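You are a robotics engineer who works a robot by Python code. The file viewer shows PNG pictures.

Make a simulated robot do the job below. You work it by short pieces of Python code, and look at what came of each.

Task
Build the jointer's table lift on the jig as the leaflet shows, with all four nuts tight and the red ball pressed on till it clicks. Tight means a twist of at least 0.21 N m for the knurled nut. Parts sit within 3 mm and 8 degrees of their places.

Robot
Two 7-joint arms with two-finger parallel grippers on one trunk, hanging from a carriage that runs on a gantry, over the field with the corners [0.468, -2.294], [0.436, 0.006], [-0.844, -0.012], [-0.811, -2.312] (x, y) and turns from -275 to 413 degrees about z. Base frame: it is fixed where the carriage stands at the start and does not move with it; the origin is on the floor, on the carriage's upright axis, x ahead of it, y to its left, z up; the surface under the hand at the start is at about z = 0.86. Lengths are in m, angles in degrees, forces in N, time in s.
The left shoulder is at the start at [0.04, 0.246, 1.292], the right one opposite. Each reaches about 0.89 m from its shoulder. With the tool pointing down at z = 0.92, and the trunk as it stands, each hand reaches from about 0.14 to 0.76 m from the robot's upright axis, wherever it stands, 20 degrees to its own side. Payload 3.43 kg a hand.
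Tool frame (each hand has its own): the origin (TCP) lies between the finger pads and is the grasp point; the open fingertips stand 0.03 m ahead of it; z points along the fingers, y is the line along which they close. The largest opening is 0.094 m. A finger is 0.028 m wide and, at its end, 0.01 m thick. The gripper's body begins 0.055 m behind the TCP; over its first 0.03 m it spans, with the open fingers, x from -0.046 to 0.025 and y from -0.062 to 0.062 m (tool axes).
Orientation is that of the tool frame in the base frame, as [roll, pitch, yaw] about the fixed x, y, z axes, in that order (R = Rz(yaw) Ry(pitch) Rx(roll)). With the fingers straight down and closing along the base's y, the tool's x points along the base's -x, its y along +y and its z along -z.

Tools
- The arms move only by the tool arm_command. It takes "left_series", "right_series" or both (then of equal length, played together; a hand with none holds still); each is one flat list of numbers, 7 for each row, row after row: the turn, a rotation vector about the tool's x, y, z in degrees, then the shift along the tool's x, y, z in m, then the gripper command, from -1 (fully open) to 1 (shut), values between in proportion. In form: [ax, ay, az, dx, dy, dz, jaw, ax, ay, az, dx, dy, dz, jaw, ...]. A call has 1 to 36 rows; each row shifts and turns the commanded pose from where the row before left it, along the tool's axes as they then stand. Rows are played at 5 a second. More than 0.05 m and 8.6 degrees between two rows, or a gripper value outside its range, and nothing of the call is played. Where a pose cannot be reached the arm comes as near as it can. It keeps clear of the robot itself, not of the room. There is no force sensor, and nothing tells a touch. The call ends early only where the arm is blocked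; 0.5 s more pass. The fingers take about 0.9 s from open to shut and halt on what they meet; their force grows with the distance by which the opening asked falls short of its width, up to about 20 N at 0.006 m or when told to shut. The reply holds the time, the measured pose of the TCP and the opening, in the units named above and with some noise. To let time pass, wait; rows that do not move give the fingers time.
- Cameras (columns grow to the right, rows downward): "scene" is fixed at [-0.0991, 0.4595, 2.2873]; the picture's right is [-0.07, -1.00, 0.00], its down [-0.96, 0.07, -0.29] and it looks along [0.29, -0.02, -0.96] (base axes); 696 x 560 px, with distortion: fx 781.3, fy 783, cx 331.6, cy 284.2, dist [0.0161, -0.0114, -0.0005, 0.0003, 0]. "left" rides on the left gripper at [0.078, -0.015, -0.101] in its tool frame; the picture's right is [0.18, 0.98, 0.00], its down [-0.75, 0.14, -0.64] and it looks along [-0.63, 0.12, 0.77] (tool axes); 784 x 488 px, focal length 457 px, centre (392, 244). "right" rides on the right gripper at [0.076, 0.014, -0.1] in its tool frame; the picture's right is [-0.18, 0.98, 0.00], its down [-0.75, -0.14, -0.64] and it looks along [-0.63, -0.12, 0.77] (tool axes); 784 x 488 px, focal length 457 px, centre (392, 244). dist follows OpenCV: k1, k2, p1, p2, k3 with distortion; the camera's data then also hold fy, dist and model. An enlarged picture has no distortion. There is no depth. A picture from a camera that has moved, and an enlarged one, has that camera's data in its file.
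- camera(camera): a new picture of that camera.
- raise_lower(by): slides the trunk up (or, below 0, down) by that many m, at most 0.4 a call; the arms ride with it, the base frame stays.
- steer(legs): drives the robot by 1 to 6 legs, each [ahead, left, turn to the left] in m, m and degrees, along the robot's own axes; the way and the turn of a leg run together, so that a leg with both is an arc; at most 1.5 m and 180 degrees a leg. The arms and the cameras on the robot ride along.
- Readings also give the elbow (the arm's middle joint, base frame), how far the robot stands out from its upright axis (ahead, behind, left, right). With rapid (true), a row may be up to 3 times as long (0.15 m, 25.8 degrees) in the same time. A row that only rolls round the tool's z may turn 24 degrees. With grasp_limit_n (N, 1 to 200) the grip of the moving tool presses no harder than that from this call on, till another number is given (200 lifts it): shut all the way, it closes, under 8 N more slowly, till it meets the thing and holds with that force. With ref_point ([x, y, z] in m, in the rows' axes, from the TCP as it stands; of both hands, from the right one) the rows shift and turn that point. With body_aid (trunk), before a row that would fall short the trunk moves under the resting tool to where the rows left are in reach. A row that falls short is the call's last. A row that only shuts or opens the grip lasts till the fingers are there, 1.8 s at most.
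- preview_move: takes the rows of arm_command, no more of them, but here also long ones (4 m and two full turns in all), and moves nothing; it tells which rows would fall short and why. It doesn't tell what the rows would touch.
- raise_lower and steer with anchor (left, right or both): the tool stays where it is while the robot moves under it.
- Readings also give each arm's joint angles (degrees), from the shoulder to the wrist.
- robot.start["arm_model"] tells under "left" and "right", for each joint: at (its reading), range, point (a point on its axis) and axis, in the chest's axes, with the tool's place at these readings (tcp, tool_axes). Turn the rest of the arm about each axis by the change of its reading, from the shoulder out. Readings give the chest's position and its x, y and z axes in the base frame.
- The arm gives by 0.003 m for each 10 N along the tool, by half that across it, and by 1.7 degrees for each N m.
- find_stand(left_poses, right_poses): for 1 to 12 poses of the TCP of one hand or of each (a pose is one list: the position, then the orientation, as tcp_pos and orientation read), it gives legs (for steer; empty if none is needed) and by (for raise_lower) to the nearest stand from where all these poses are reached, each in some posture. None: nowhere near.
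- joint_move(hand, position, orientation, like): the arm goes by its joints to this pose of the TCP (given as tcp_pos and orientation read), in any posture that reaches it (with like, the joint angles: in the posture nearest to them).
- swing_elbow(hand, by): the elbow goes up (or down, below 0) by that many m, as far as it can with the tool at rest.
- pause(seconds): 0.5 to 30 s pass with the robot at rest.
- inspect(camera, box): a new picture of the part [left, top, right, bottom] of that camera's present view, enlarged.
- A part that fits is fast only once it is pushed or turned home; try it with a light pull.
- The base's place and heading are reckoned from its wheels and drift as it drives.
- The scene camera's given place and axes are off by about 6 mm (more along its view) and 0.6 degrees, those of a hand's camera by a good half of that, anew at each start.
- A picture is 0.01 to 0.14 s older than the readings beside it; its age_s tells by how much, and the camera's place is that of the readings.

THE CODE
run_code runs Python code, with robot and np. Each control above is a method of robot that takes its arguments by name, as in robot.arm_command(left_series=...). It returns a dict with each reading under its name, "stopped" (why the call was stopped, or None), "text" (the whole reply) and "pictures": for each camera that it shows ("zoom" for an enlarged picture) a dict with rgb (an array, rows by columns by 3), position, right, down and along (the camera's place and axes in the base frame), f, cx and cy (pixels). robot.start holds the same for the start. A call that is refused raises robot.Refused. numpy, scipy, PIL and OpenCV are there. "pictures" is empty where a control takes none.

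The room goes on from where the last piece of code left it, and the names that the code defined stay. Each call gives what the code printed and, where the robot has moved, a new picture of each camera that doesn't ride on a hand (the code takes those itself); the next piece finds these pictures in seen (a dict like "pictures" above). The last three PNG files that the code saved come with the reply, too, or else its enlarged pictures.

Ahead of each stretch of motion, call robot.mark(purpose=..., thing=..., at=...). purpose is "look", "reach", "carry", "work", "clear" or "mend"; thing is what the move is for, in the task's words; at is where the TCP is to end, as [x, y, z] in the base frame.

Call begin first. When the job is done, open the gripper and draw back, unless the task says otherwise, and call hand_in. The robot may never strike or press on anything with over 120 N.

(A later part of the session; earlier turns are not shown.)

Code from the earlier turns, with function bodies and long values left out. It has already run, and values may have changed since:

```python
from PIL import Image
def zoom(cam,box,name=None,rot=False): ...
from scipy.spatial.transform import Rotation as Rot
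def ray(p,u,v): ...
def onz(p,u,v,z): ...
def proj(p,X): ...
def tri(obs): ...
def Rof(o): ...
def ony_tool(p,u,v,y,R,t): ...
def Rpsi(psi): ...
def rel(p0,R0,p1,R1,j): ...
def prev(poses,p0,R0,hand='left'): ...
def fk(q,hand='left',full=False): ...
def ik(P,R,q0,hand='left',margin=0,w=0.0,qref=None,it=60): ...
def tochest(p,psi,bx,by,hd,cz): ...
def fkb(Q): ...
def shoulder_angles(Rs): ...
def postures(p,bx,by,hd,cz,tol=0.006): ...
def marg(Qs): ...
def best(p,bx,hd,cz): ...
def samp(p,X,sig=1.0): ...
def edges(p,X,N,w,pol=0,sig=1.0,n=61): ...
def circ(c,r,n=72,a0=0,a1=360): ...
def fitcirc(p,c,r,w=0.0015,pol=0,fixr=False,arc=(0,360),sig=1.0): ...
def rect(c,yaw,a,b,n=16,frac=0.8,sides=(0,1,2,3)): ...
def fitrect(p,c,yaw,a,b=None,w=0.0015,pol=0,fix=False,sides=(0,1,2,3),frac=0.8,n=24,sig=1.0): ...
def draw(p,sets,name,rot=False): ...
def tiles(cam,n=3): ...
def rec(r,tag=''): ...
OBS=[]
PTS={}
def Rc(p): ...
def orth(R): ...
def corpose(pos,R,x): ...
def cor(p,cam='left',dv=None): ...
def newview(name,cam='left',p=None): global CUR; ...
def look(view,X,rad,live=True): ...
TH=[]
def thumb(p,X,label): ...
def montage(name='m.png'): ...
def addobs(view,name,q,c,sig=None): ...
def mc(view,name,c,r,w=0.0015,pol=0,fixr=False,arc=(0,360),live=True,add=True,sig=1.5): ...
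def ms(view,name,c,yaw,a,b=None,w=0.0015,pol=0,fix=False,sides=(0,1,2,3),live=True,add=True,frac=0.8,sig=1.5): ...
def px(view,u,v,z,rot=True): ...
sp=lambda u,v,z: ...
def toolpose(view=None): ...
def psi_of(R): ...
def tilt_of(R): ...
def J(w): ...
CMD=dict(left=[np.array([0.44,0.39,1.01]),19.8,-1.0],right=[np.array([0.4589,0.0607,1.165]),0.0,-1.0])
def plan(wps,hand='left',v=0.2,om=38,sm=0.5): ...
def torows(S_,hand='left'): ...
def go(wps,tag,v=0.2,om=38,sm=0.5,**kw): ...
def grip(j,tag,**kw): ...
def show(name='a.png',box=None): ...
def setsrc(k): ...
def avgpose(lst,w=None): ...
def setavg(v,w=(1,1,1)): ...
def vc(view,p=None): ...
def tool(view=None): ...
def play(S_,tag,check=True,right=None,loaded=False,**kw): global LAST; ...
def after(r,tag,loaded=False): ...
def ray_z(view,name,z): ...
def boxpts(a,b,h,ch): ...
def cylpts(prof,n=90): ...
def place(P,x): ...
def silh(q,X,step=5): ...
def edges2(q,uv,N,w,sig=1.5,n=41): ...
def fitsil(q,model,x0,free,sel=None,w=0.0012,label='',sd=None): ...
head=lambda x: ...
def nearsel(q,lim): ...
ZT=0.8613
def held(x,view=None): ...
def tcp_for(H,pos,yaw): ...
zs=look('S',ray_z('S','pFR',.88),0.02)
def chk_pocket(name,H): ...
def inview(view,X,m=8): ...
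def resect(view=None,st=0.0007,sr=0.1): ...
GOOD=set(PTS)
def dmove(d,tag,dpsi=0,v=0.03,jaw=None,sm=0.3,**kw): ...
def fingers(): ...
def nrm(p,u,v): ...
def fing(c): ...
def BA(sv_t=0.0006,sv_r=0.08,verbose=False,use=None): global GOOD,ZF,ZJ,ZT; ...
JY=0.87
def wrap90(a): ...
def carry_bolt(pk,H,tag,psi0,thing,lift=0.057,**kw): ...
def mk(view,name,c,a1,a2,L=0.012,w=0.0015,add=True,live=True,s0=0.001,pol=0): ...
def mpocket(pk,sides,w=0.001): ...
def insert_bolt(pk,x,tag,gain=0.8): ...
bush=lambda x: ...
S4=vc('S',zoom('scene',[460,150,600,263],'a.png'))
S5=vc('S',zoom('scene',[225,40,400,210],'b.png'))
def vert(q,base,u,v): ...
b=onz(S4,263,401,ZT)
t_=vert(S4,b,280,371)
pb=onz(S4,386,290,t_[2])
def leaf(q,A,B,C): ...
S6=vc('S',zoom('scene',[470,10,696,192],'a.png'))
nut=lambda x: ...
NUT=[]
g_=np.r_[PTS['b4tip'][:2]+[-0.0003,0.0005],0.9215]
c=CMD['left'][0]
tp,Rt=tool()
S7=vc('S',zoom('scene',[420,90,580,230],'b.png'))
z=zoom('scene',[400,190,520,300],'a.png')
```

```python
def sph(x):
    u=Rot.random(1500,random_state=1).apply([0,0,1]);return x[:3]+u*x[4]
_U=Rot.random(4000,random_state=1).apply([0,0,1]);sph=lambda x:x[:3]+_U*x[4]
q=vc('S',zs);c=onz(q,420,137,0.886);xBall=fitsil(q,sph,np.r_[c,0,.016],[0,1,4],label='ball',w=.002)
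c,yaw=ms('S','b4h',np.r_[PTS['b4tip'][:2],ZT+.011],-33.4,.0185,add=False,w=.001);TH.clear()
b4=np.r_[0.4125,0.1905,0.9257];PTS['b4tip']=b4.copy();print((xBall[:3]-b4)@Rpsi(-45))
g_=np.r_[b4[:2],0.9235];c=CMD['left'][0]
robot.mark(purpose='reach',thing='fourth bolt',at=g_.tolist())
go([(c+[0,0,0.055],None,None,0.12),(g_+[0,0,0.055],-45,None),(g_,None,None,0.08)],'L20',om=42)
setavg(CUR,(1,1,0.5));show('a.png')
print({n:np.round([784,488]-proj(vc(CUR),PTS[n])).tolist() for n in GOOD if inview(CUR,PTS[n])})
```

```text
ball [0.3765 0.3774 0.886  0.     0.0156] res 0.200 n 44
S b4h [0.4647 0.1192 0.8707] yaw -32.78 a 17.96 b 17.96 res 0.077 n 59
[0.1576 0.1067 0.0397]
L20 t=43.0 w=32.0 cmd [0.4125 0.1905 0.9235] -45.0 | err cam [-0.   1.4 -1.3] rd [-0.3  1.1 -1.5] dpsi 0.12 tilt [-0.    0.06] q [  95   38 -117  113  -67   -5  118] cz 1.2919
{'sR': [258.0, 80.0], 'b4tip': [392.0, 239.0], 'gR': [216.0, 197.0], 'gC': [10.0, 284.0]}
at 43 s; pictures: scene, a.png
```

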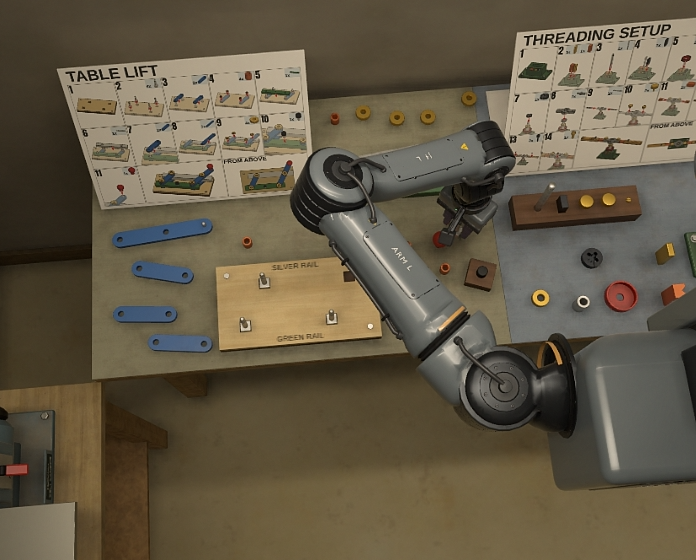

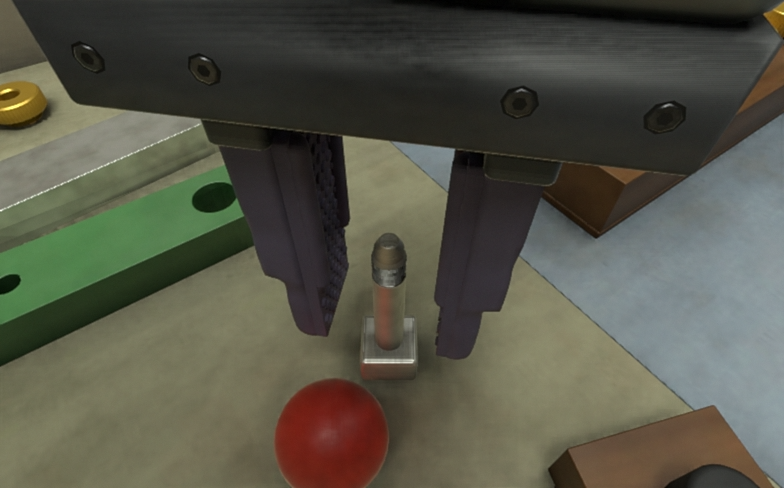

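```python
mc(CUR,'gR',PTS['gR'],.0097);mc(CUR,'b4tip',px(CUR,389,240,.9257),.00265,.0006,0)
qb=look(CUR,px(CUR,332,436,.886),.03);xb1=fitsil(qb,sph,np.r_[px(CUR,332,436,.886),0,.016],[0,1,4],label='ball',w=.002)
grip(1,'L21');setavg(CUR,(1,1,0.5))
mc(CUR,'gR',PTS['gR'],.0097);resect()
q=look(CUR,np.r_[b4[:2],0.87],0.02);x=fitsil(q,head,np.r_[b4[:2],ZT,-33.4,.02,.011],[0,1,3],nearsel(q,0.004),label='b4');H=held(x);print(H)
montage()
```

```text
L20 gR [0.5099 0.2175 0.8777] d 19.31 res 0.022 n 79
L20 b4tip [0.4127 0.1912 0.9257] d 5.38 res 0.016 n 77
ball [0.3898 0.2258 0.886  0.     0.0157] res 0.071 n 132
L21 t=44.0 w=9.4 cmd [0.4125 0.1905 0.9235] -45.0 | err cam [ 0.4  0.8 -0.1] rd [-0.3 -0.7 -0.1] dpsi 0.11 tilt [0.07 0.05] q [  95   38 -116  114  -67   -5  118] cz 1.2918
L21 gR [0.5104 0.2167 0.8777] d 19.37 res 0.025 n 90
resect L21 {'gR': 0.1} shift [-0.28  0.15 -0.34] rot [ 0.03 -0.   -0.01] | tool-cmd [-0.29  0.23 -0.47] dpsi 0.10 tilt [0.02 0.05]
b4 [  0.4119   0.1912   0.8597 -34.8464   0.02     0.011 ] res 0.034 n 88
(array([0.0005, 0.    , 0.0633]), np.float64(10.05841552040122))
at 44 s; pictures: scene, m.png
```

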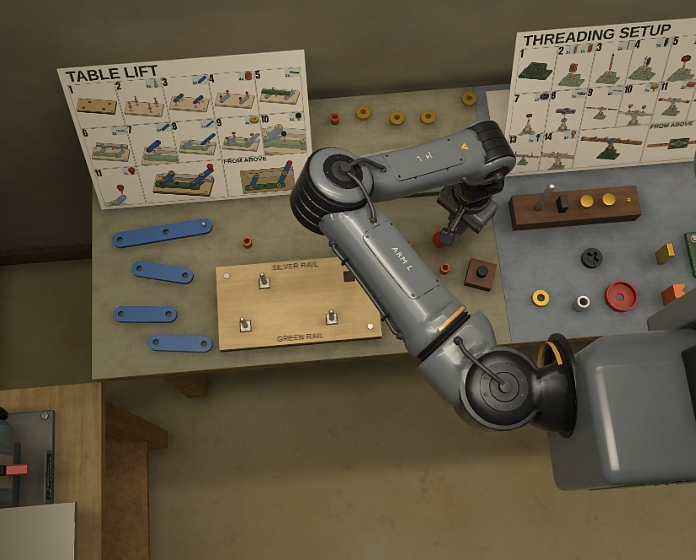

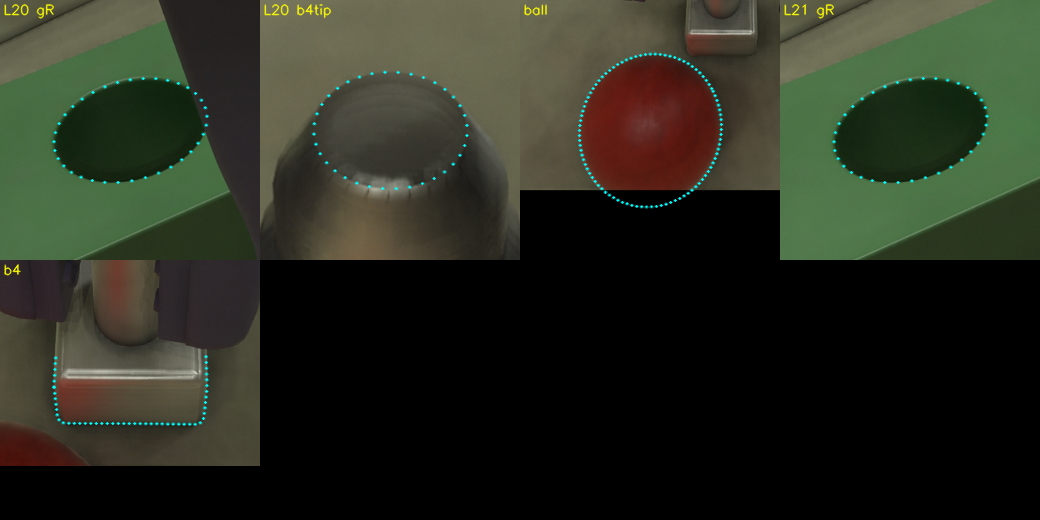

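```python
carry_bolt('pFR',H,'L22',-99,'fourth bolt',lift=0.07)
mpocket('pFR',(-1,1))
mk(CUR,'cFR',PTS['cFR'],JY+90,JY+180)
x=chk_pocket('pFR',H);montage()
```

```text
L22 t=47.7 w=9.4 cmd [0.3311 0.4039 0.9484] -99.2 | err cam [ 2.9  1.5 -0.7] rd [1.6 1.  0.1] dpsi 0.08 tilt [ 0.04 -0.2 ] q [ 108   81 -126  124  -73   -8   32] cz 1.2938
{'cFR': [307.0, 258.0], 'sR': [51.0, 49.0], 'pFR': [393.0, 360.0], 'b2tip': [186.0, 162.0], 'b3tip': [462.0, 89.0], 'cNR': [657.0, 261.0], 'gR': [128.0, 91.0], 'b1tip': [76.0, 250.0], 'pNR': [635.0, 475.0], 'gC': [73.0, 172.0]}
L22 pFR [0.3317 0.4044 0.88  ] [-0.08  0.11]
L22 cFR [0.3722 0.3552 0.88  ] res [0.075 0.192]
L22 held [  0.333    0.4054   0.8848 -89.0061   0.02     0.011 ] res 0.025 n 87
held (array([ 0.0007, -0.0001,  0.0633]), np.float64(10.121852455676205))
at 48 s; pictures: scene, a.png, m.png
```

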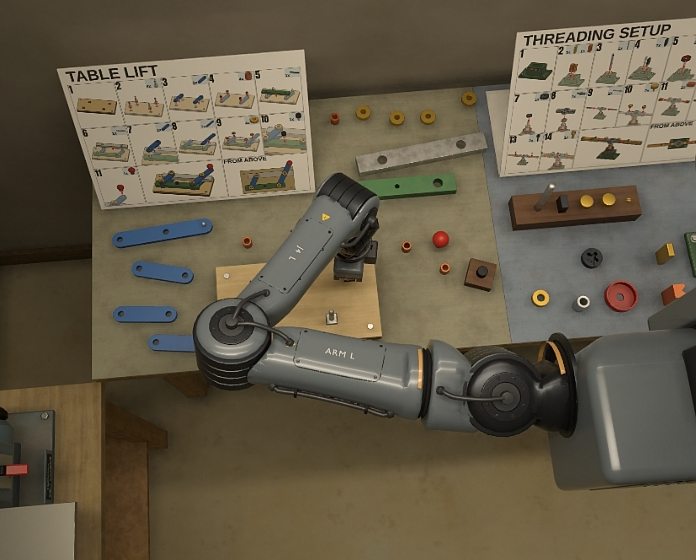

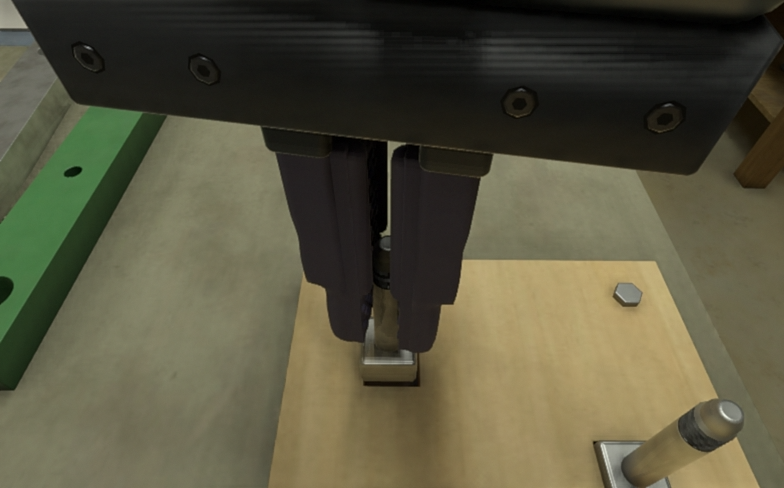

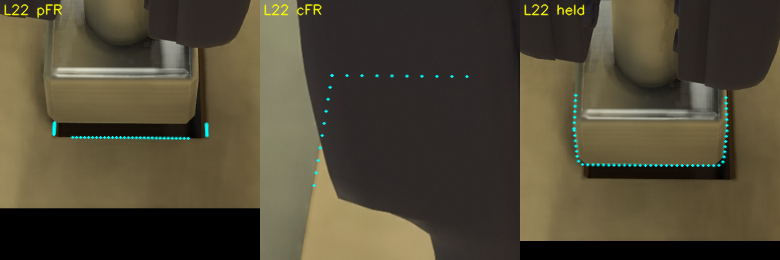

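```python
def drop(view,*names): OBS[:]=[o for o in OBS if not(o[0]==view and o[1] in names)]
drop(CUR,'cFR');mk(CUR,'cNR',PTS['cNR'],JY+90,JY);mc(CUR,'gC',PTS['gC'],.0047);mc(CUR,'tNR',px(CUR,730,412,.9376),.0022,.0008,-1)
BA()
x=chk_pocket('pFR',H);off=PTS['pFR']-x[:3];print('offset',off*1e3);montage()
assert np.linalg.norm(off[:2])<0.0025
insert_bolt('pFR',x,'L23')
```

```text
L22 cNR [0.2129 0.3529 0.88  ] res [0.03  0.017]
L22 gC [0.508  0.2971 0.8778] d 9.31 res 0.032 n 90
L22 tNR [0.252  0.443  0.9376] d 4.54 res 0.030 n 90
BA cost 38.6 nobs 84 rms 0.032 worst [('S', 'cNR', 0.09), ('S', 'gL', 0.09), ('S', 'gC', 0.08)] | cal [ 0.07 -0.28 -0.03] [ 0.64 -3.99  3.78] fing [ 0.23 -0.29  0.  ] ZT 0.8596 ZJ 0.8799
L22 held [  0.3325   0.4056   0.8853 -88.9529   0.02     0.011 ] res 0.025 n 87
held (array([ 0.0007, -0.0002,  0.0633]), np.float64(10.13798693338481))
offset [-1.2833 -1.3307 -5.4135]
L23 t=49.0 w=9.4 cmd [0.33   0.4028 0.9351] -99.4 | err cam [ 2.   1.5 -0.9] rd [0.1 0.9 0.9] dpsi 0.37 tilt [ 0.06 -0.14] q [ 106   80 -127  123  -70   -9   32] cz 1.2938
head bottom [0.3312 0.4044 0.8717]
at 49 s; pictures: scene, m.png, a.png
```

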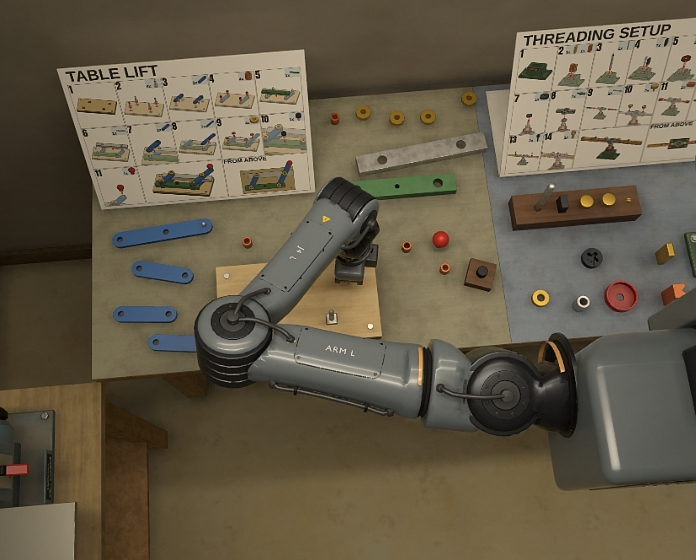

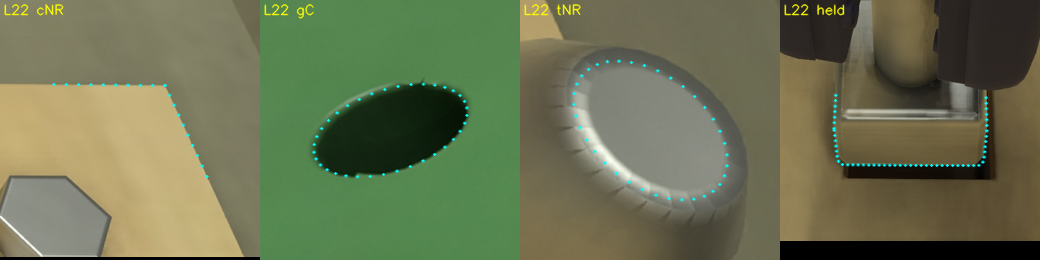

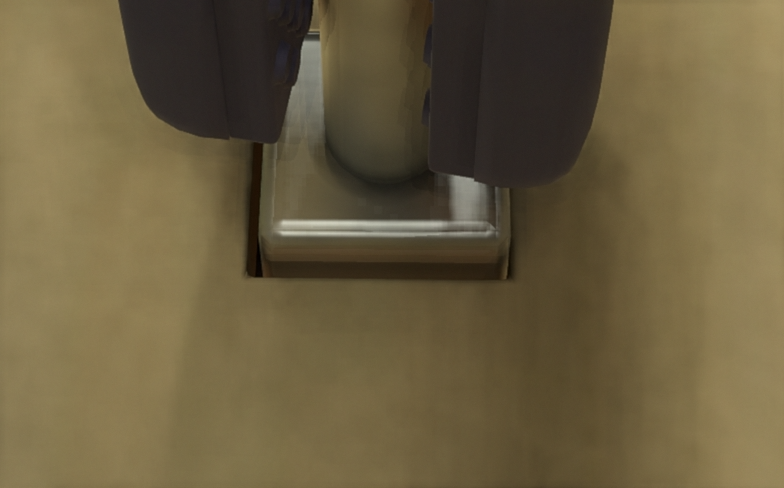

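```python
robot.mark(purpose='clear',thing='fourth bolt',at=(CMD['left'][0]+[0,0,.055]).tolist())
grip(J(0.046),'L24',loaded=True)
def axis_of(a,b): d=PTS[b]-PTS[a];return (PTS[a]+PTS[b])/2,np.degrees(np.arctan2(d[1],d[0])),np.linalg.norm(d[:2])
m_,az,ln=axis_of('l1L','l1R');print(m_,az,ln)
c=CMD['left'][0]
robot.mark(purpose='reach',thing='first short blue link',at=[m_[0],m_[1],0.89])
go([(c+[0,0,0.055],None,None,0.12),(np.r_[m_[:2],0.985]+[-0.003,-0.03,0],az,None),(np.r_[m_[:2],0.925],None,None,0.14)],'L25')
setavg(CUR,(1,1,0.5));show('a.png')
def vis(): print({n:np.round([784,488]-proj(vc(CUR),PTS[n])).astype(int).tolist() for n in PTS if inview(CUR,PTS[n]) and n[0]!='b'})
vis()
```

```text
L24 t=49.9 w=46.3 cmd [0.33   0.4028 0.9351] -99.4 | err cam [ 1.1  2.7 -0.9] rd [0.1 0.9 0.8] dpsi 0.05 tilt [ 0.1  -0.09] q [ 106   80 -127  123  -70   -9   31] cz 1.2938
[0.3691 0.7593 0.868 ] -103.09190600891252 0.08951977566441714
L25 t=54.0 w=46.3 cmd [0.3691 0.7593 0.925 ] -103.1 | err cam [1.1 2.2 0.1] rd [-0.6  0.3 -0.3] dpsi 0.15 tilt [0.07 0.11] q [  79   72 -101   38  -74   15  -44] cz 1.2901
{'pinT': [180, 184], 'lkM': [173, 333], 'l1R': [409, 252], 'l1L': [362, 475], 'l2R': [602, 309], 'l3L': [768, 361], 'l3R': [682, 190], 'pNL': [588, 80], 'pFL': [441, 49], 'cFL': [385, 142], 'cNL': [698, 131]}
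at 54 s; pictures: scene, a.png
```

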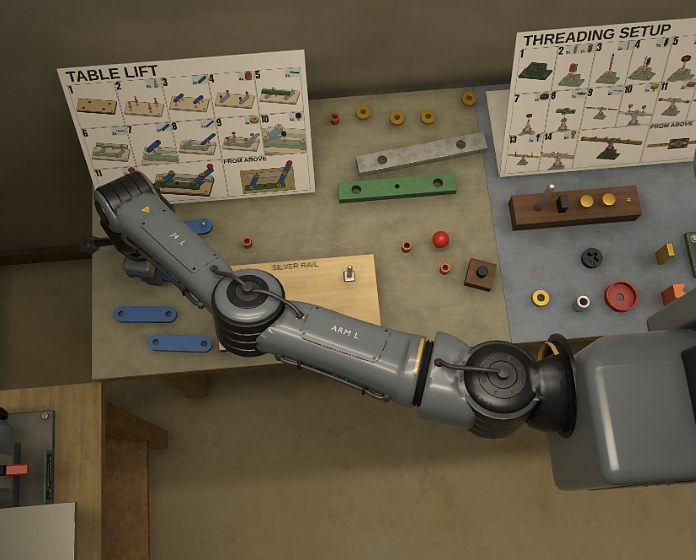

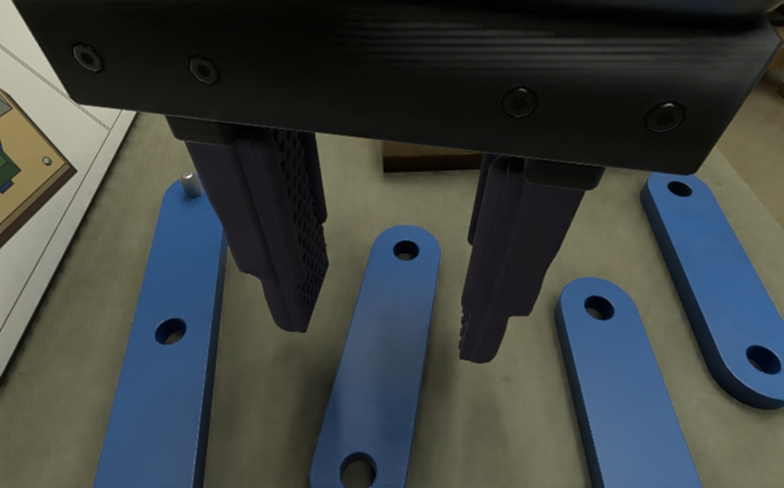

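```python
for n,u,v in [('l1R',405,250),('l1L',358,472),('lkM',170,331),('l2R',599,307),('l3L',764,359),('l3R',680,188)]:mc(CUR,n,px(CUR,u,v,.868),.0057,.001)
mc('S','tFR',np.r_[PTS['pFR'][:2],.9376],.0023,.001,-1)
ms(CUR,'lw',axis_of('l1L','l1R')[0],az,.06,.03,sides=(1,3),add=False)
BA();tp,Rt=tool();m_,az,ln=axis_of('l1L','l1R');print(m_,az,ln,Rt.T@(m_-tp),tp-CMD['left'][0]);montage()
```

```text
L25 l1R [0.3599 0.7148 0.868 ] d 11.53 res 0.046 n 90
L25 l1L [0.3805 0.8019 0.868 ] d 11.56 res 0.047 n 68
L25 lkM [0.4509 0.7503 0.868 ] d 11.55 res 0.040 n 90
L25 l2R [0.2862 0.7469 0.868 ] d 11.59 res 0.052 n 90
L25 l3L [0.2339 0.771  0.868 ] d 11.58 res 0.045 n 90
L25 l3R [0.2244 0.682  0.868 ] d 11.40 res 0.033 n 90
S tFR [0.3308 0.4038 0.9376] d 4.36 res 0.082 n 90
L25 lw [0.3702 0.7591 0.868 ] yaw -103.08 a 60.00 b 29.43 res 0.061 n 48
BA cost 45.1 nobs 93 rms 0.036 worst [('L25', 'l1L', 0.1), ('S', 'gL', 0.09), ('S', 'cNR', 0.09)] | cal [ 0.05 -0.3   0.01] [ 0.62 -4.    3.79] fing [ 0.23 -0.35  0.  ] ZT 0.8598 ZJ 0.8799
[0.3693 0.7589 0.8682] -103.17819982660701 0.08938939349130423 [-0.0018  0.0012  0.0567] [-0.0005  0.0015 -0.0001]
at 54 s; pictures: m.png
```

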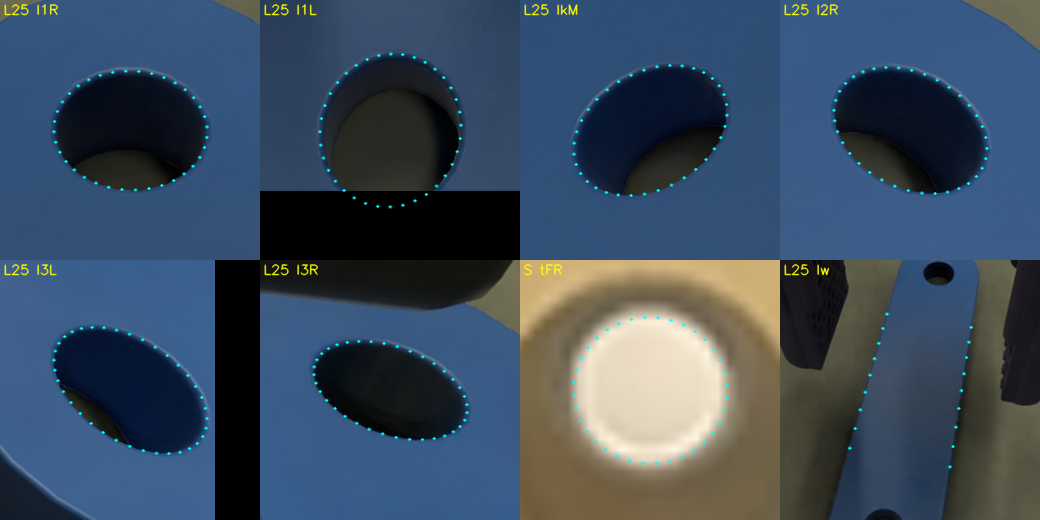

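```python
def descend_to(target,tag,psi=None,v=0.06,jaw=None,gain=0.8,**kw):
    "bring the true TCP to target, allowing for the present offset between command and truth"
    tp,Rt=tool();e=(tp-CMD['left'][0])*gain;e[2]=0
    return go([(np.asarray(target)-e,psi,jaw,v)],tag,sm=0.4,**kw)
descend_to(np.r_[m_[:2],ZT+0.029+0.002],'L26',az)
grip(1,'L27');setavg(CUR,(1,1,0.5));show('a.png');vis()
```

```text
L26 t=55.3 w=46.3 cmd [0.3697 0.7577 0.8908] -103.2 | err cam [ 0.   0.6 -0.2] rd [-0.5 -1.  -0.6] dpsi 0.27 tilt [0.05 0.14] q [  73   69 -101   36  -69   18  -42] cz 1.2901
L27 t=56.1 w=29.8 cmd [0.3697 0.7577 0.8908] -103.2 | err cam [ 0.3  0.6 -0.1] rd [-0.2 -1.1 -0.5] dpsi 0.28 tilt [0.14 0.12] q [  73   69 -101   36  -69   18  -42] cz 1.2901
{'pinT': [149, 123], 'lkM': [132, 286], 'l1R': [413, 198], 'l1L': [356, 450], 'l2R': [643, 260], 'l3R': [726, 134], 'pNL': [613, 22], 'cFL': [384, 81], 'cNL': [741, 70]}
at 56 s; pictures: scene, a.png
```

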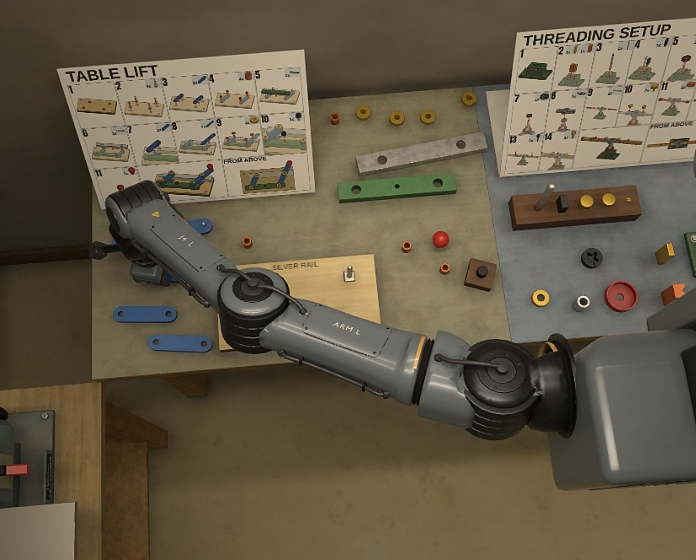

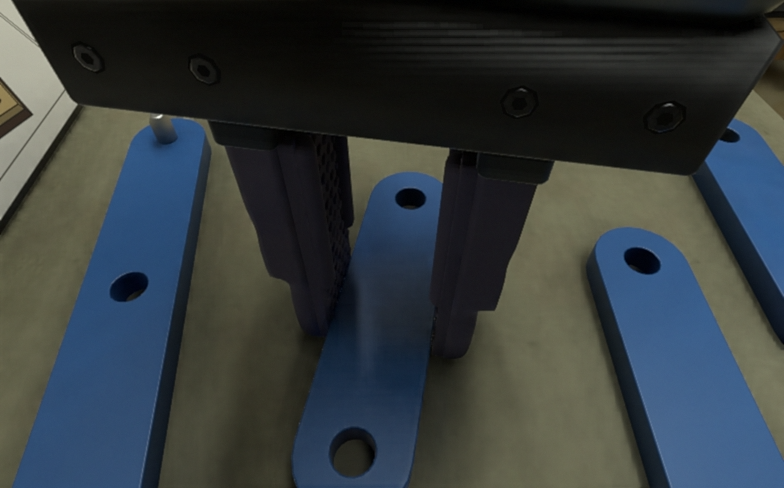

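```python
ZL=0.8682
def held_holes(us,z,r=.0057):
    tp,Rt=tool();out=[]
    for i,(u,v) in enumerate(us):out.append(Rt.T@(mc(CUR,'h%d'%i,px(CUR,u,v,z),r,.001,add=False)-tp))
    print('held',out,'len %.2f'%(1e3*np.linalg.norm(out[0]-out[-1])));return out
def pose_for(HH,A,B,ztop):
    "TCP and psi that put the held holes HH[0], HH[1] on A, B with their top at ztop"
    d=Rpsi(0)@(HH[1]-HH[0]);e=np.asarray(B)-A;psi=np.degrees(np.arctan2(e[1],e[0])-np.arctan2(d[1],d[0]));psi=(psi-CMD['left'][1]+180)%360-180+CMD['left'][1]
    return np.r_[(np.asarray(A)+B)[:2]/2,ztop]-Rpsi(psi)@((HH[0]+HH[1])/2),psi
mc(CUR,'lkM',PTS['lkM'],.0057);mc(CUR,'l2R',PTS['l2R'],.0057);resect()
HH=held_holes([(353,452),(410,198)],ZL);montage()
ZTIP=0.9376
p_,ps=pose_for(HH,PTS['tNL'],PTS['tFL'],ZTIP+0.0084+0.005);print(p_,ps)
robot.mark(purpose='carry',thing='first short blue link',at=[p_[0],p_[1],0.913])
c=CMD['left'][0]
go([(c+[0,0,0.04],None,None,0.1),(c+[-0.012,-0.03,0.095],CMD['left'][1]+14,None,0.16),(p_+[0,0,0.012],ps,None),(p_,None,None,0.05)],'L28');setavg(CUR,(1,1,0.5));show('a.png');vis()
```

```text
L27 lkM [0.4507 0.7509 0.8682] d 11.54 res 0.034 n 90
L27 l2R [0.2859 0.7476 0.8682] d 11.58 res 0.045 n 90
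resect L27 {'lkM': 0.2, 'l2R': 0.1} shift [-0.47 -0.25 -0.24] rot [-0.01 -0.03 -0.02] | tool-cmd [-0.52 -0.48 -0.46] dpsi 0.22 tilt [0.07 0.09]
L27 h0 [0.3798 0.8024 0.8682] d 11.61 res 0.043 n 89
L27 h1 [0.3594 0.7154 0.8682] d 11.50 res 0.048 n 90
held [array([0.0463, 0.0002, 0.0222]), array([-0.043 , -0.0002,  0.022 ])] len 89.34
[0.2905 0.5827 0.9731] -25.595406512371014
L28 t=59.6 w=29.8 cmd [0.2905 0.5827 0.9731] -25.6 | err cam [-0.1  1.4 -0.1] rd [-0.9  0.1 -0.2] dpsi -0.03 tilt [0.05 0.2 ] q [ 80 100 -92 106 -78  -2  70] cz 1.295
{'gL': [568, 70], 'gC': [654, 56], 'gR': [733, 44], 'pinT': [165, 172], 'lkM': [51, 217], 'l1R': [93, 333], 'sL': [591, 28], 'pFR': [684, 235], 'pNR': [731, 390], 'pFL': [406, 303], 'cFL': [213, 280], 'tFL': [411, 222], 'tNL': [358, 464], 'cFR': [709, 172], 'tFR': [748, 152]}
at 60 s; pictures: scene, m.png, a.png
```

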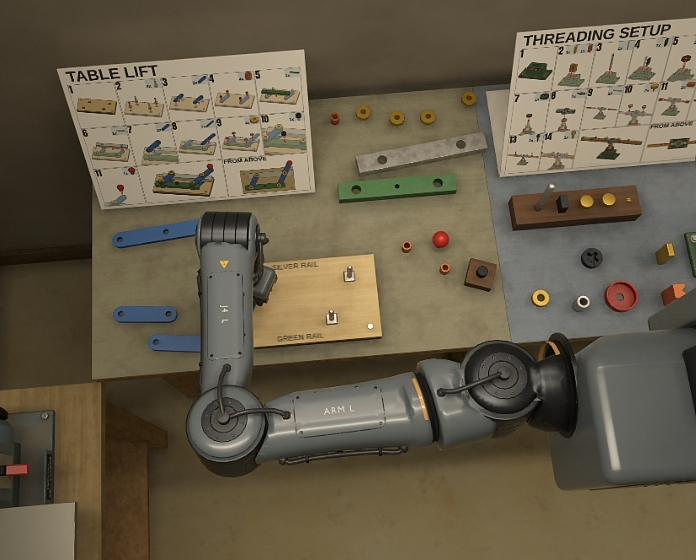

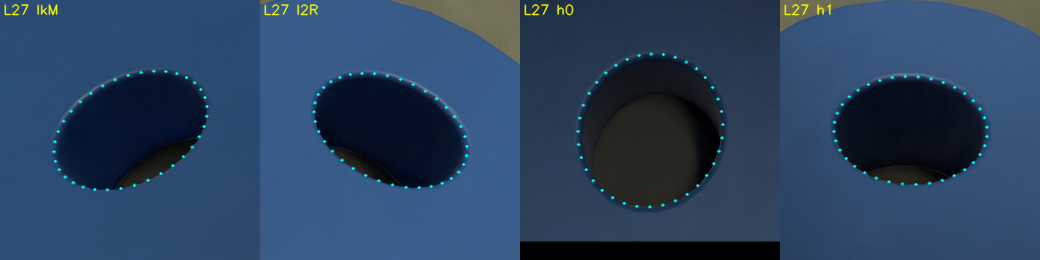

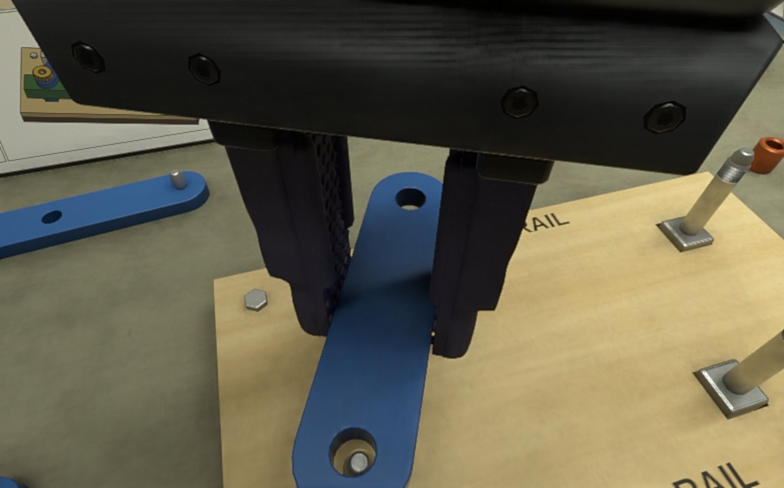

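```python
mk(CUR,'cFL',PTS['cFL'],JY-90,JY+180);mc(CUR,'lkM',PTS['lkM'],.0057);mc(CUR,'tNL',px(CUR,358,462,ZTIP),.0022,.0008,-1);mk(CUR,'cFR',PTS['cFR'],JY+90,JY+180,s0=.004,L=.016)
resect();montage()
def offsets(HH,A,B):
    tp,Rt=tool();a,b=tp+Rt@HH[0],tp+Rt@HH[1];da,db=(A-a)[:2],(B-b)[:2];e=(b-a)[:2];L_=np.linalg.norm(e);n=np.array([-e[1],e[0]])/L_
    dp=np.degrees((db-da)@n/L_);print('offs A',np.round(da*1e3,2),'B',np.round(db*1e3,2),'dpsi %.2f'%dp,'z',a[2].round(4),b[2].round(4))
    return np.r_[(da+db)/2,0],dp,(a[2]+b[2])/2
d,dp,zt=offsets(HH,PTS['tNL'],PTS['tFL'])
assert np.linalg.norm(d)<0.003
c=CMD['left'][0];ZH=ZTIP-0.055   # top of the bolt heads
go([(c+d*0.8+[0,0,-0.004],CMD['left'][1]+dp,None,0.02),(c+d*0.8+[0,0,-0.02],None,None,0.03),(c+d*0.8+[0,0,ZH+0.0084+0.001-zt],None,None,0.05)],'L29',sm=0.4,loaded=True)
show('a.png');vis();offsets(HH,PTS['tNL'],PTS['tFL'])
```

```text
L28 cFL [0.3675 0.6545 0.8799] res [0.006 0.015]
L28 lkM [0.4499 0.7504 0.8682] d 11.25 res 0.032 n 90
L28 tNL [0.2489 0.6025 0.9376] d 4.31 res 0.031 n 90
L28 cFR [0.3722 0.3554 0.88  ] res [0.097 0.269]
resect L28 {'cFL': 0.7, 'lkM': 0.2, 'tNL': 0.3, 'cFR': 0.3} shift [-0.38  0.53  0.56] rot [ 0.03 -0.06  0.03] | tool-cmd [-0.87  1.    0.38] dpsi -0.09 tilt [0.01 0.13]
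offs A [ 0.69 -1.04] B [ 1.05 -1.06] dpsi 0.09 z 0.9513 0.9514
L29 t=61.7 w=29.8 cmd [0.2912 0.5819 0.9137] -25.5 | err cam [-0.7  1.4  2. ] rd [0.2 1.4 3. ] dpsi 0.28 tilt [-0.03  0.08] q [ 75  97 -97 103 -68  -3  70] cz 1.2952
{'pinT': [126, 88], 'l1R': [23, 262], 'pFR': [749, 155], 'pNL': [357, 469], 'pFL': [411, 226], 'cFL': [172, 200], 'tFL': [419, 93], 'tNL': [339, 378], 'cFR': [771, 92]}
offs A [-0.42 -0.27] B [-0.38 -0.94] dpsi -0.38 z 0.8941 0.8941
at 62 s; pictures: scene, m.png, a.png
```

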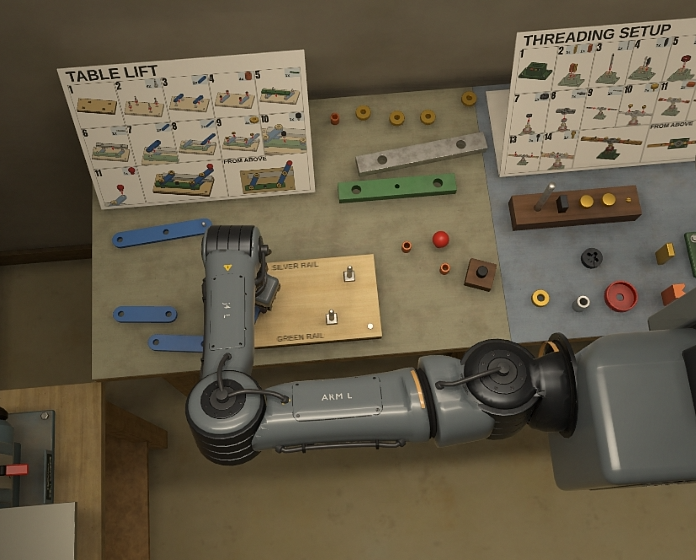

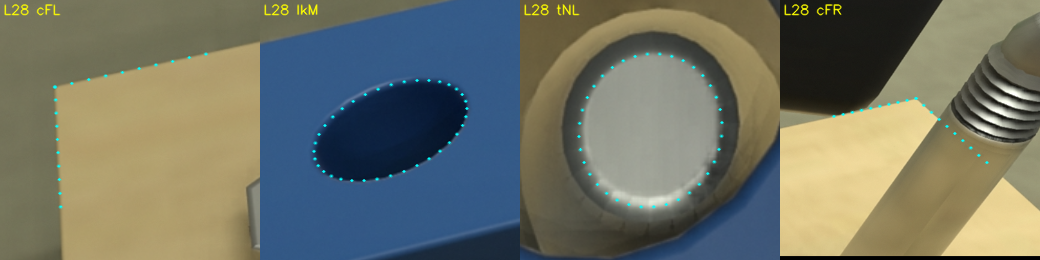

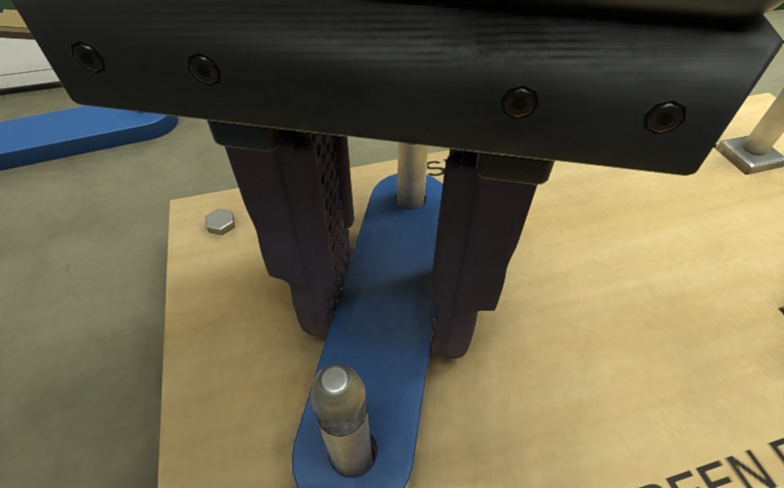

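```python
drop('L28','cFR')
mk(CUR,'cFL',PTS['cFL'],JY-90,JY+180);mk(CUR,'cFR',PTS['cFR'],JY+90,JY+180,L=.008);resect();offsets(HH,PTS['tNL'],PTS['tFL'])
robot.mark(purpose='clear',thing='first short blue link',at=(CMD['left'][0]+[0,0,.07]).tolist())
grip(J(0.046),'L30',loaded=True)
mk(CUR,'cFL',PTS['cFL'],JY-90,JY+180);mk(CUR,'cFR',PTS['cFR'],JY+90,JY+180,L=.008);resect()
mc(CUR,'tNL',px(CUR,336,380,ZTIP),.0022,.001,-1,add=False)
montage();show('a.png')
```

```text
L29 cFL [0.3672 0.6559 0.8799] res [0.015 0.015]
L29 cFR [0.3718 0.3563 0.88  ] res [0.015 0.028]
resect L29 {'cFL': 0.2, 'cFR': 0.0} shift [ 0.07 -0.69  0.06] rot [-0.02 -0.06  0.02] | tool-cmd [-0.22  0.59  2.55] dpsi 0.23 tilt [-0.02  0.05]
offs A [-0.51  0.53] B [-0.43 -0.06] dpsi -0.32 z 0.8941 0.8942
L30 t=62.5 w=45.6 cmd [0.2912 0.5819 0.9137] -25.5 | err cam [-0.3  1.  -1.7] rd [-1.9 -0.1 -0.3] dpsi 0.26 tilt [-0.06  0.11] q [ 74  97 -98 103 -67  -3  70] cz 1.2949
L30 cFL [0.3668 0.6545 0.8799] res [0.015 0.022]
L30 cFR [0.3711 0.3558 0.88  ] res [0.012 0.01 ]
resect L30 {'cFL': 0.1, 'cFR': 0.1} shift [-0.06  0.21  0.42] rot [-0.03 -0.   -0.02] | tool-cmd [-1.12  0.63 -0.57] dpsi 0.28 tilt [-0.04  0.09]
L30 tNL [0.2459 0.6027 0.9376] d 4.42 res 0.093 n 59
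at 63 s; pictures: scene, m.png, a.png
```

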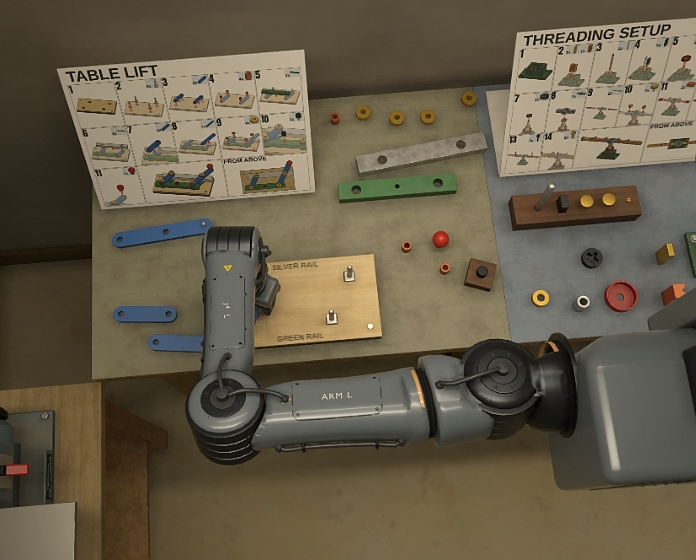

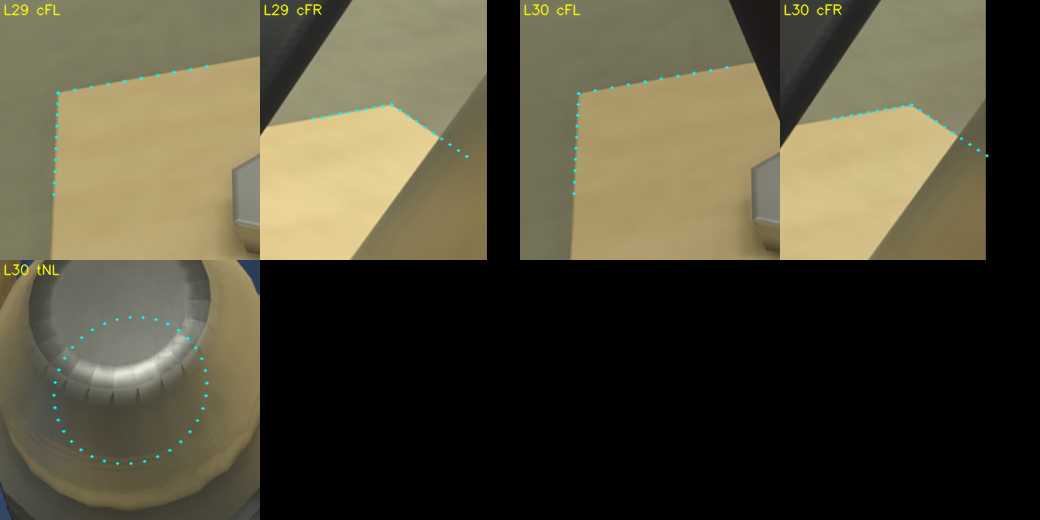

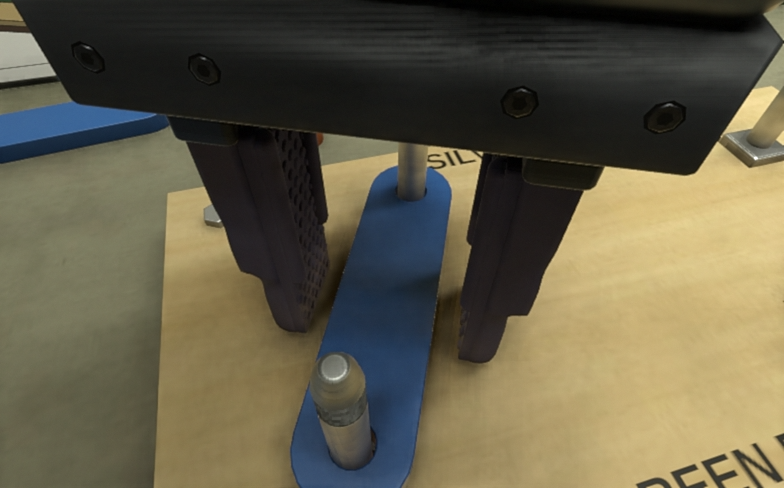

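```python
for z in (0.891,0.894):
    a=mc(CUR,'h0',px(CUR,353,446,z),.0058,.001,arc=(154-110,154+110),add=False,fixr=True);b=mc(CUR,'h1',px(CUR,412,191,z),.0058,.001,arc=(154-70,154+70),add=False,fixr=True)
    print(z,np.linalg.norm(a-b)*1e3,(a-PTS['tNL'])[:2]*1e3,(b-PTS['tFL'])[:2]*1e3)
mc(CUR,'tNL',px(CUR,335,368,ZTIP),.0022,.0006,-1,add=False)
# head height from the far right bolt
q=look(CUR,PTS['pFR'],0.02);Image.fromarray(q['rgb']).rotate(180).save('b.png')
c=PTS['tFR'].copy()
draw(q,[rect(np.r_[c[:2],z],JY,.02,.02,14,1)[0] for z in(0.8826,)]+[rect(PTS['pFR'],JY,.0212,.0212,7,1)[0]],'b.png',True)
montage()
```

```text
L30 h0 [0.2495 0.6023 0.891 ] d 11.60 res 0.058 n 71
L30 h1 [0.3327 0.5628 0.891 ] d 11.60 res 0.039 n 89
0.891 92.1670305280811 [ 0.7972 -0.646 ] [ 3.3551 -1.098 ]
L30 h0 [0.2487 0.6022 0.894 ] d 11.60 res 0.059 n 74
L30 h1 [0.3298 0.5637 0.894 ] d 11.60 res 0.037 n 88
0.894 89.85855158090938 [ 0.004  -0.7681] [ 0.4884 -0.2049]
L30 tNL [0.2485 0.6026 0.9376] d 4.44 res 0.040 n 89
at 63 s; pictures: b.png, m.png
```

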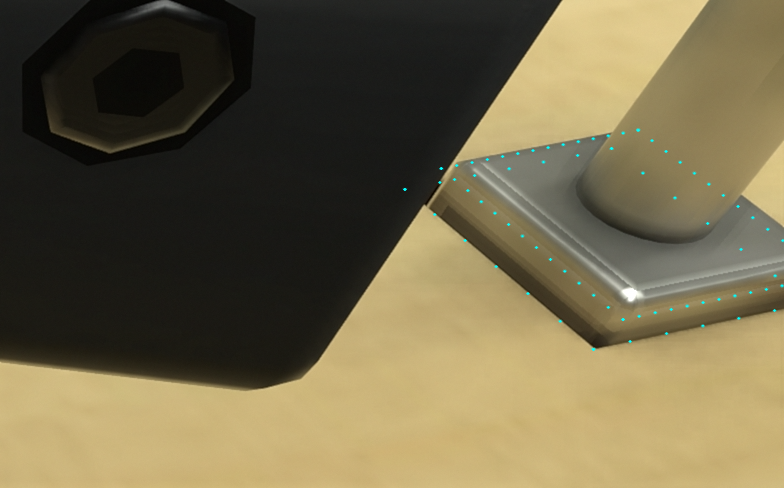

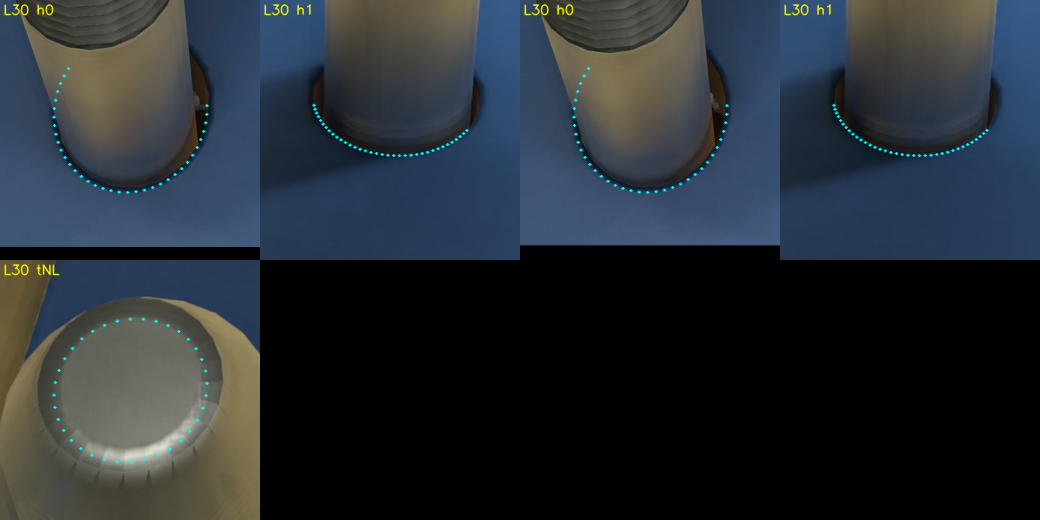

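```python
m_,az,ln=axis_of('l3L','l3R');print(m_,az,ln)
c=CMD['left'][0]
robot.mark(purpose='reach',thing='second short blue link',at=[m_[0],m_[1],0.89])
go([(np.r_[c[:2],0.985],None,None,0.13),(np.r_[m_[:2],0.98]+[0.006,-0.015,0],az+7,None),(np.r_[m_[:2],0.925],az,None,0.13)],'L31')
setavg(CUR,(1,1,0.5));show('a.png');vis()
```

```text
[0.2285 0.7271 0.8682] -96.15180891432327 0.08946670759829572
L31 t=66.1 w=45.6 cmd [0.2285 0.7271 0.925 ] -96.2 | err cam [-1.1  1.7 -0.4] rd [-2.8  0.   1.3] dpsi 0.08 tilt [0.24 0.01] q [ 55 102 -85  81 -61  11 -24] cz 1.2933
{'l1R': [60, 297], 'l2R': [216, 388], 'l3L': [357, 476], 'l3R': [405, 253], 'pNL': [367, 118], 'pFL': [238, 73], 'cFL': [100, 172], 'cNL': [445, 187]}
at 66 s; pictures: scene, a.png
```

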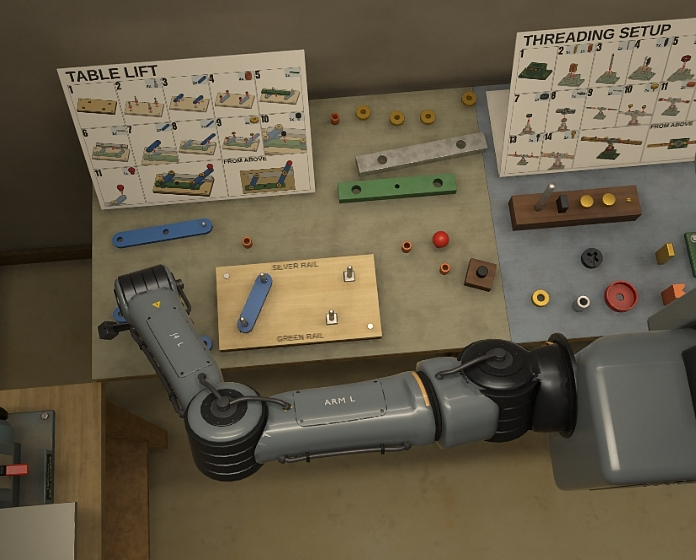

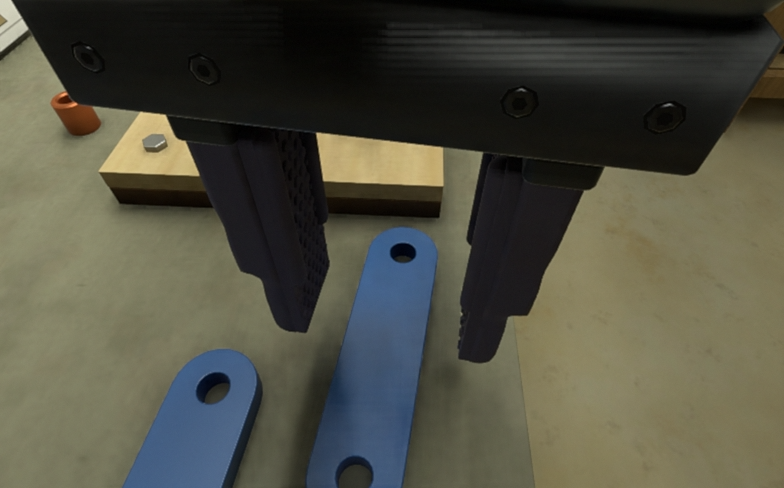

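```python
for n,u,v in [('l3R',403,252),('l3L',354,474),('l2R',213,388)]:mc(CUR,n,px(CUR,u,v,.8682),.0057,.001)
mk(CUR,'cFL',PTS['cFL'],JY-90,JY+180,w=.002);mk(CUR,'cNL',PTS['cNL'],JY-90,JY,w=.002)
BA()
for z in (0.8575,0.859,0.8605):
    c=mc(CUR,'bot',np.r_[PTS['l2R'][:2],z],.0057,.001,arc=(-110,-20),fixr=True,add=False,pol=-1);print((c-PTS['l2R'])*1e3)
TIP={}
def tips(names=('tNL','tFL','tNR','tFR')):
    for n in names:TIP[n]=mc('S',n,TIP.get(n,np.r_[PTS[n][:2],ZTIP]),.0022,.0012,-1,add=False)
tips();montage()
tp,Rt=tool();m_,az,ln=axis_of('l3L','l3R');print(m_,az,ln,Rt.T@(m_-tp),tp-CMD['left'][0])
```

```text
L31 l3R [0.2244 0.6826 0.8682] d 11.57 res 0.036 n 90
L31 l3L [0.2341 0.7716 0.8682] d 12.02 res 0.018 n 55
L31 l2R [0.2863 0.7474 0.8682] d 11.66 res 0.045 n 90
L31 cFL [0.3682 0.6549 0.8799] res [0.01  0.038]
L31 cNL [0.2081 0.6523 0.8799] res [0.02  0.039]
BA cost 52.3 nobs 109 rms 0.036 worst [('L25', 'l1L', 0.1), ('S', 'gL', 0.09), ('S', 'cNR', 0.08)] | cal [ 0.03 -0.32  0.03] [ 0.62 -4.01  3.8 ] fing [ 0.22 -0.37  0.  ] ZT 0.8598 ZJ 0.8799
L31 bot [0.2864 0.7474 0.8575] d 11.40 res 0.090 n 87
[  0.7099  -0.0514 -10.7262]
L31 bot [0.2856 0.7478 0.859 ] d 11.40 res 0.031 n 82
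[-0.126   0.3265 -9.2262]
L31 bot [0.2868 0.7475 0.8605] d 11.40 res 0.092 n 37
[ 1.0761 -0.0317 -7.7262]
S tNL [0.2488 0.6027 0.9376] d 4.37 res 0.062 n 90
S tFL [0.3294 0.5639 0.9376] d 4.45 res 0.086 n 90
S tNR [0.2511 0.4431 0.9376] d 4.36 res 0.076 n 90
S tFR [0.3309 0.4038 0.9376] d 4.36 res 0.077 n 90
[0.2287 0.7271 0.8682] -96.19572431567602 0.08947513464151353 [-0.0005  0.0021  0.057 ] [-0.002   0.0007  0.0001]
at 66 s; pictures: m.png
```

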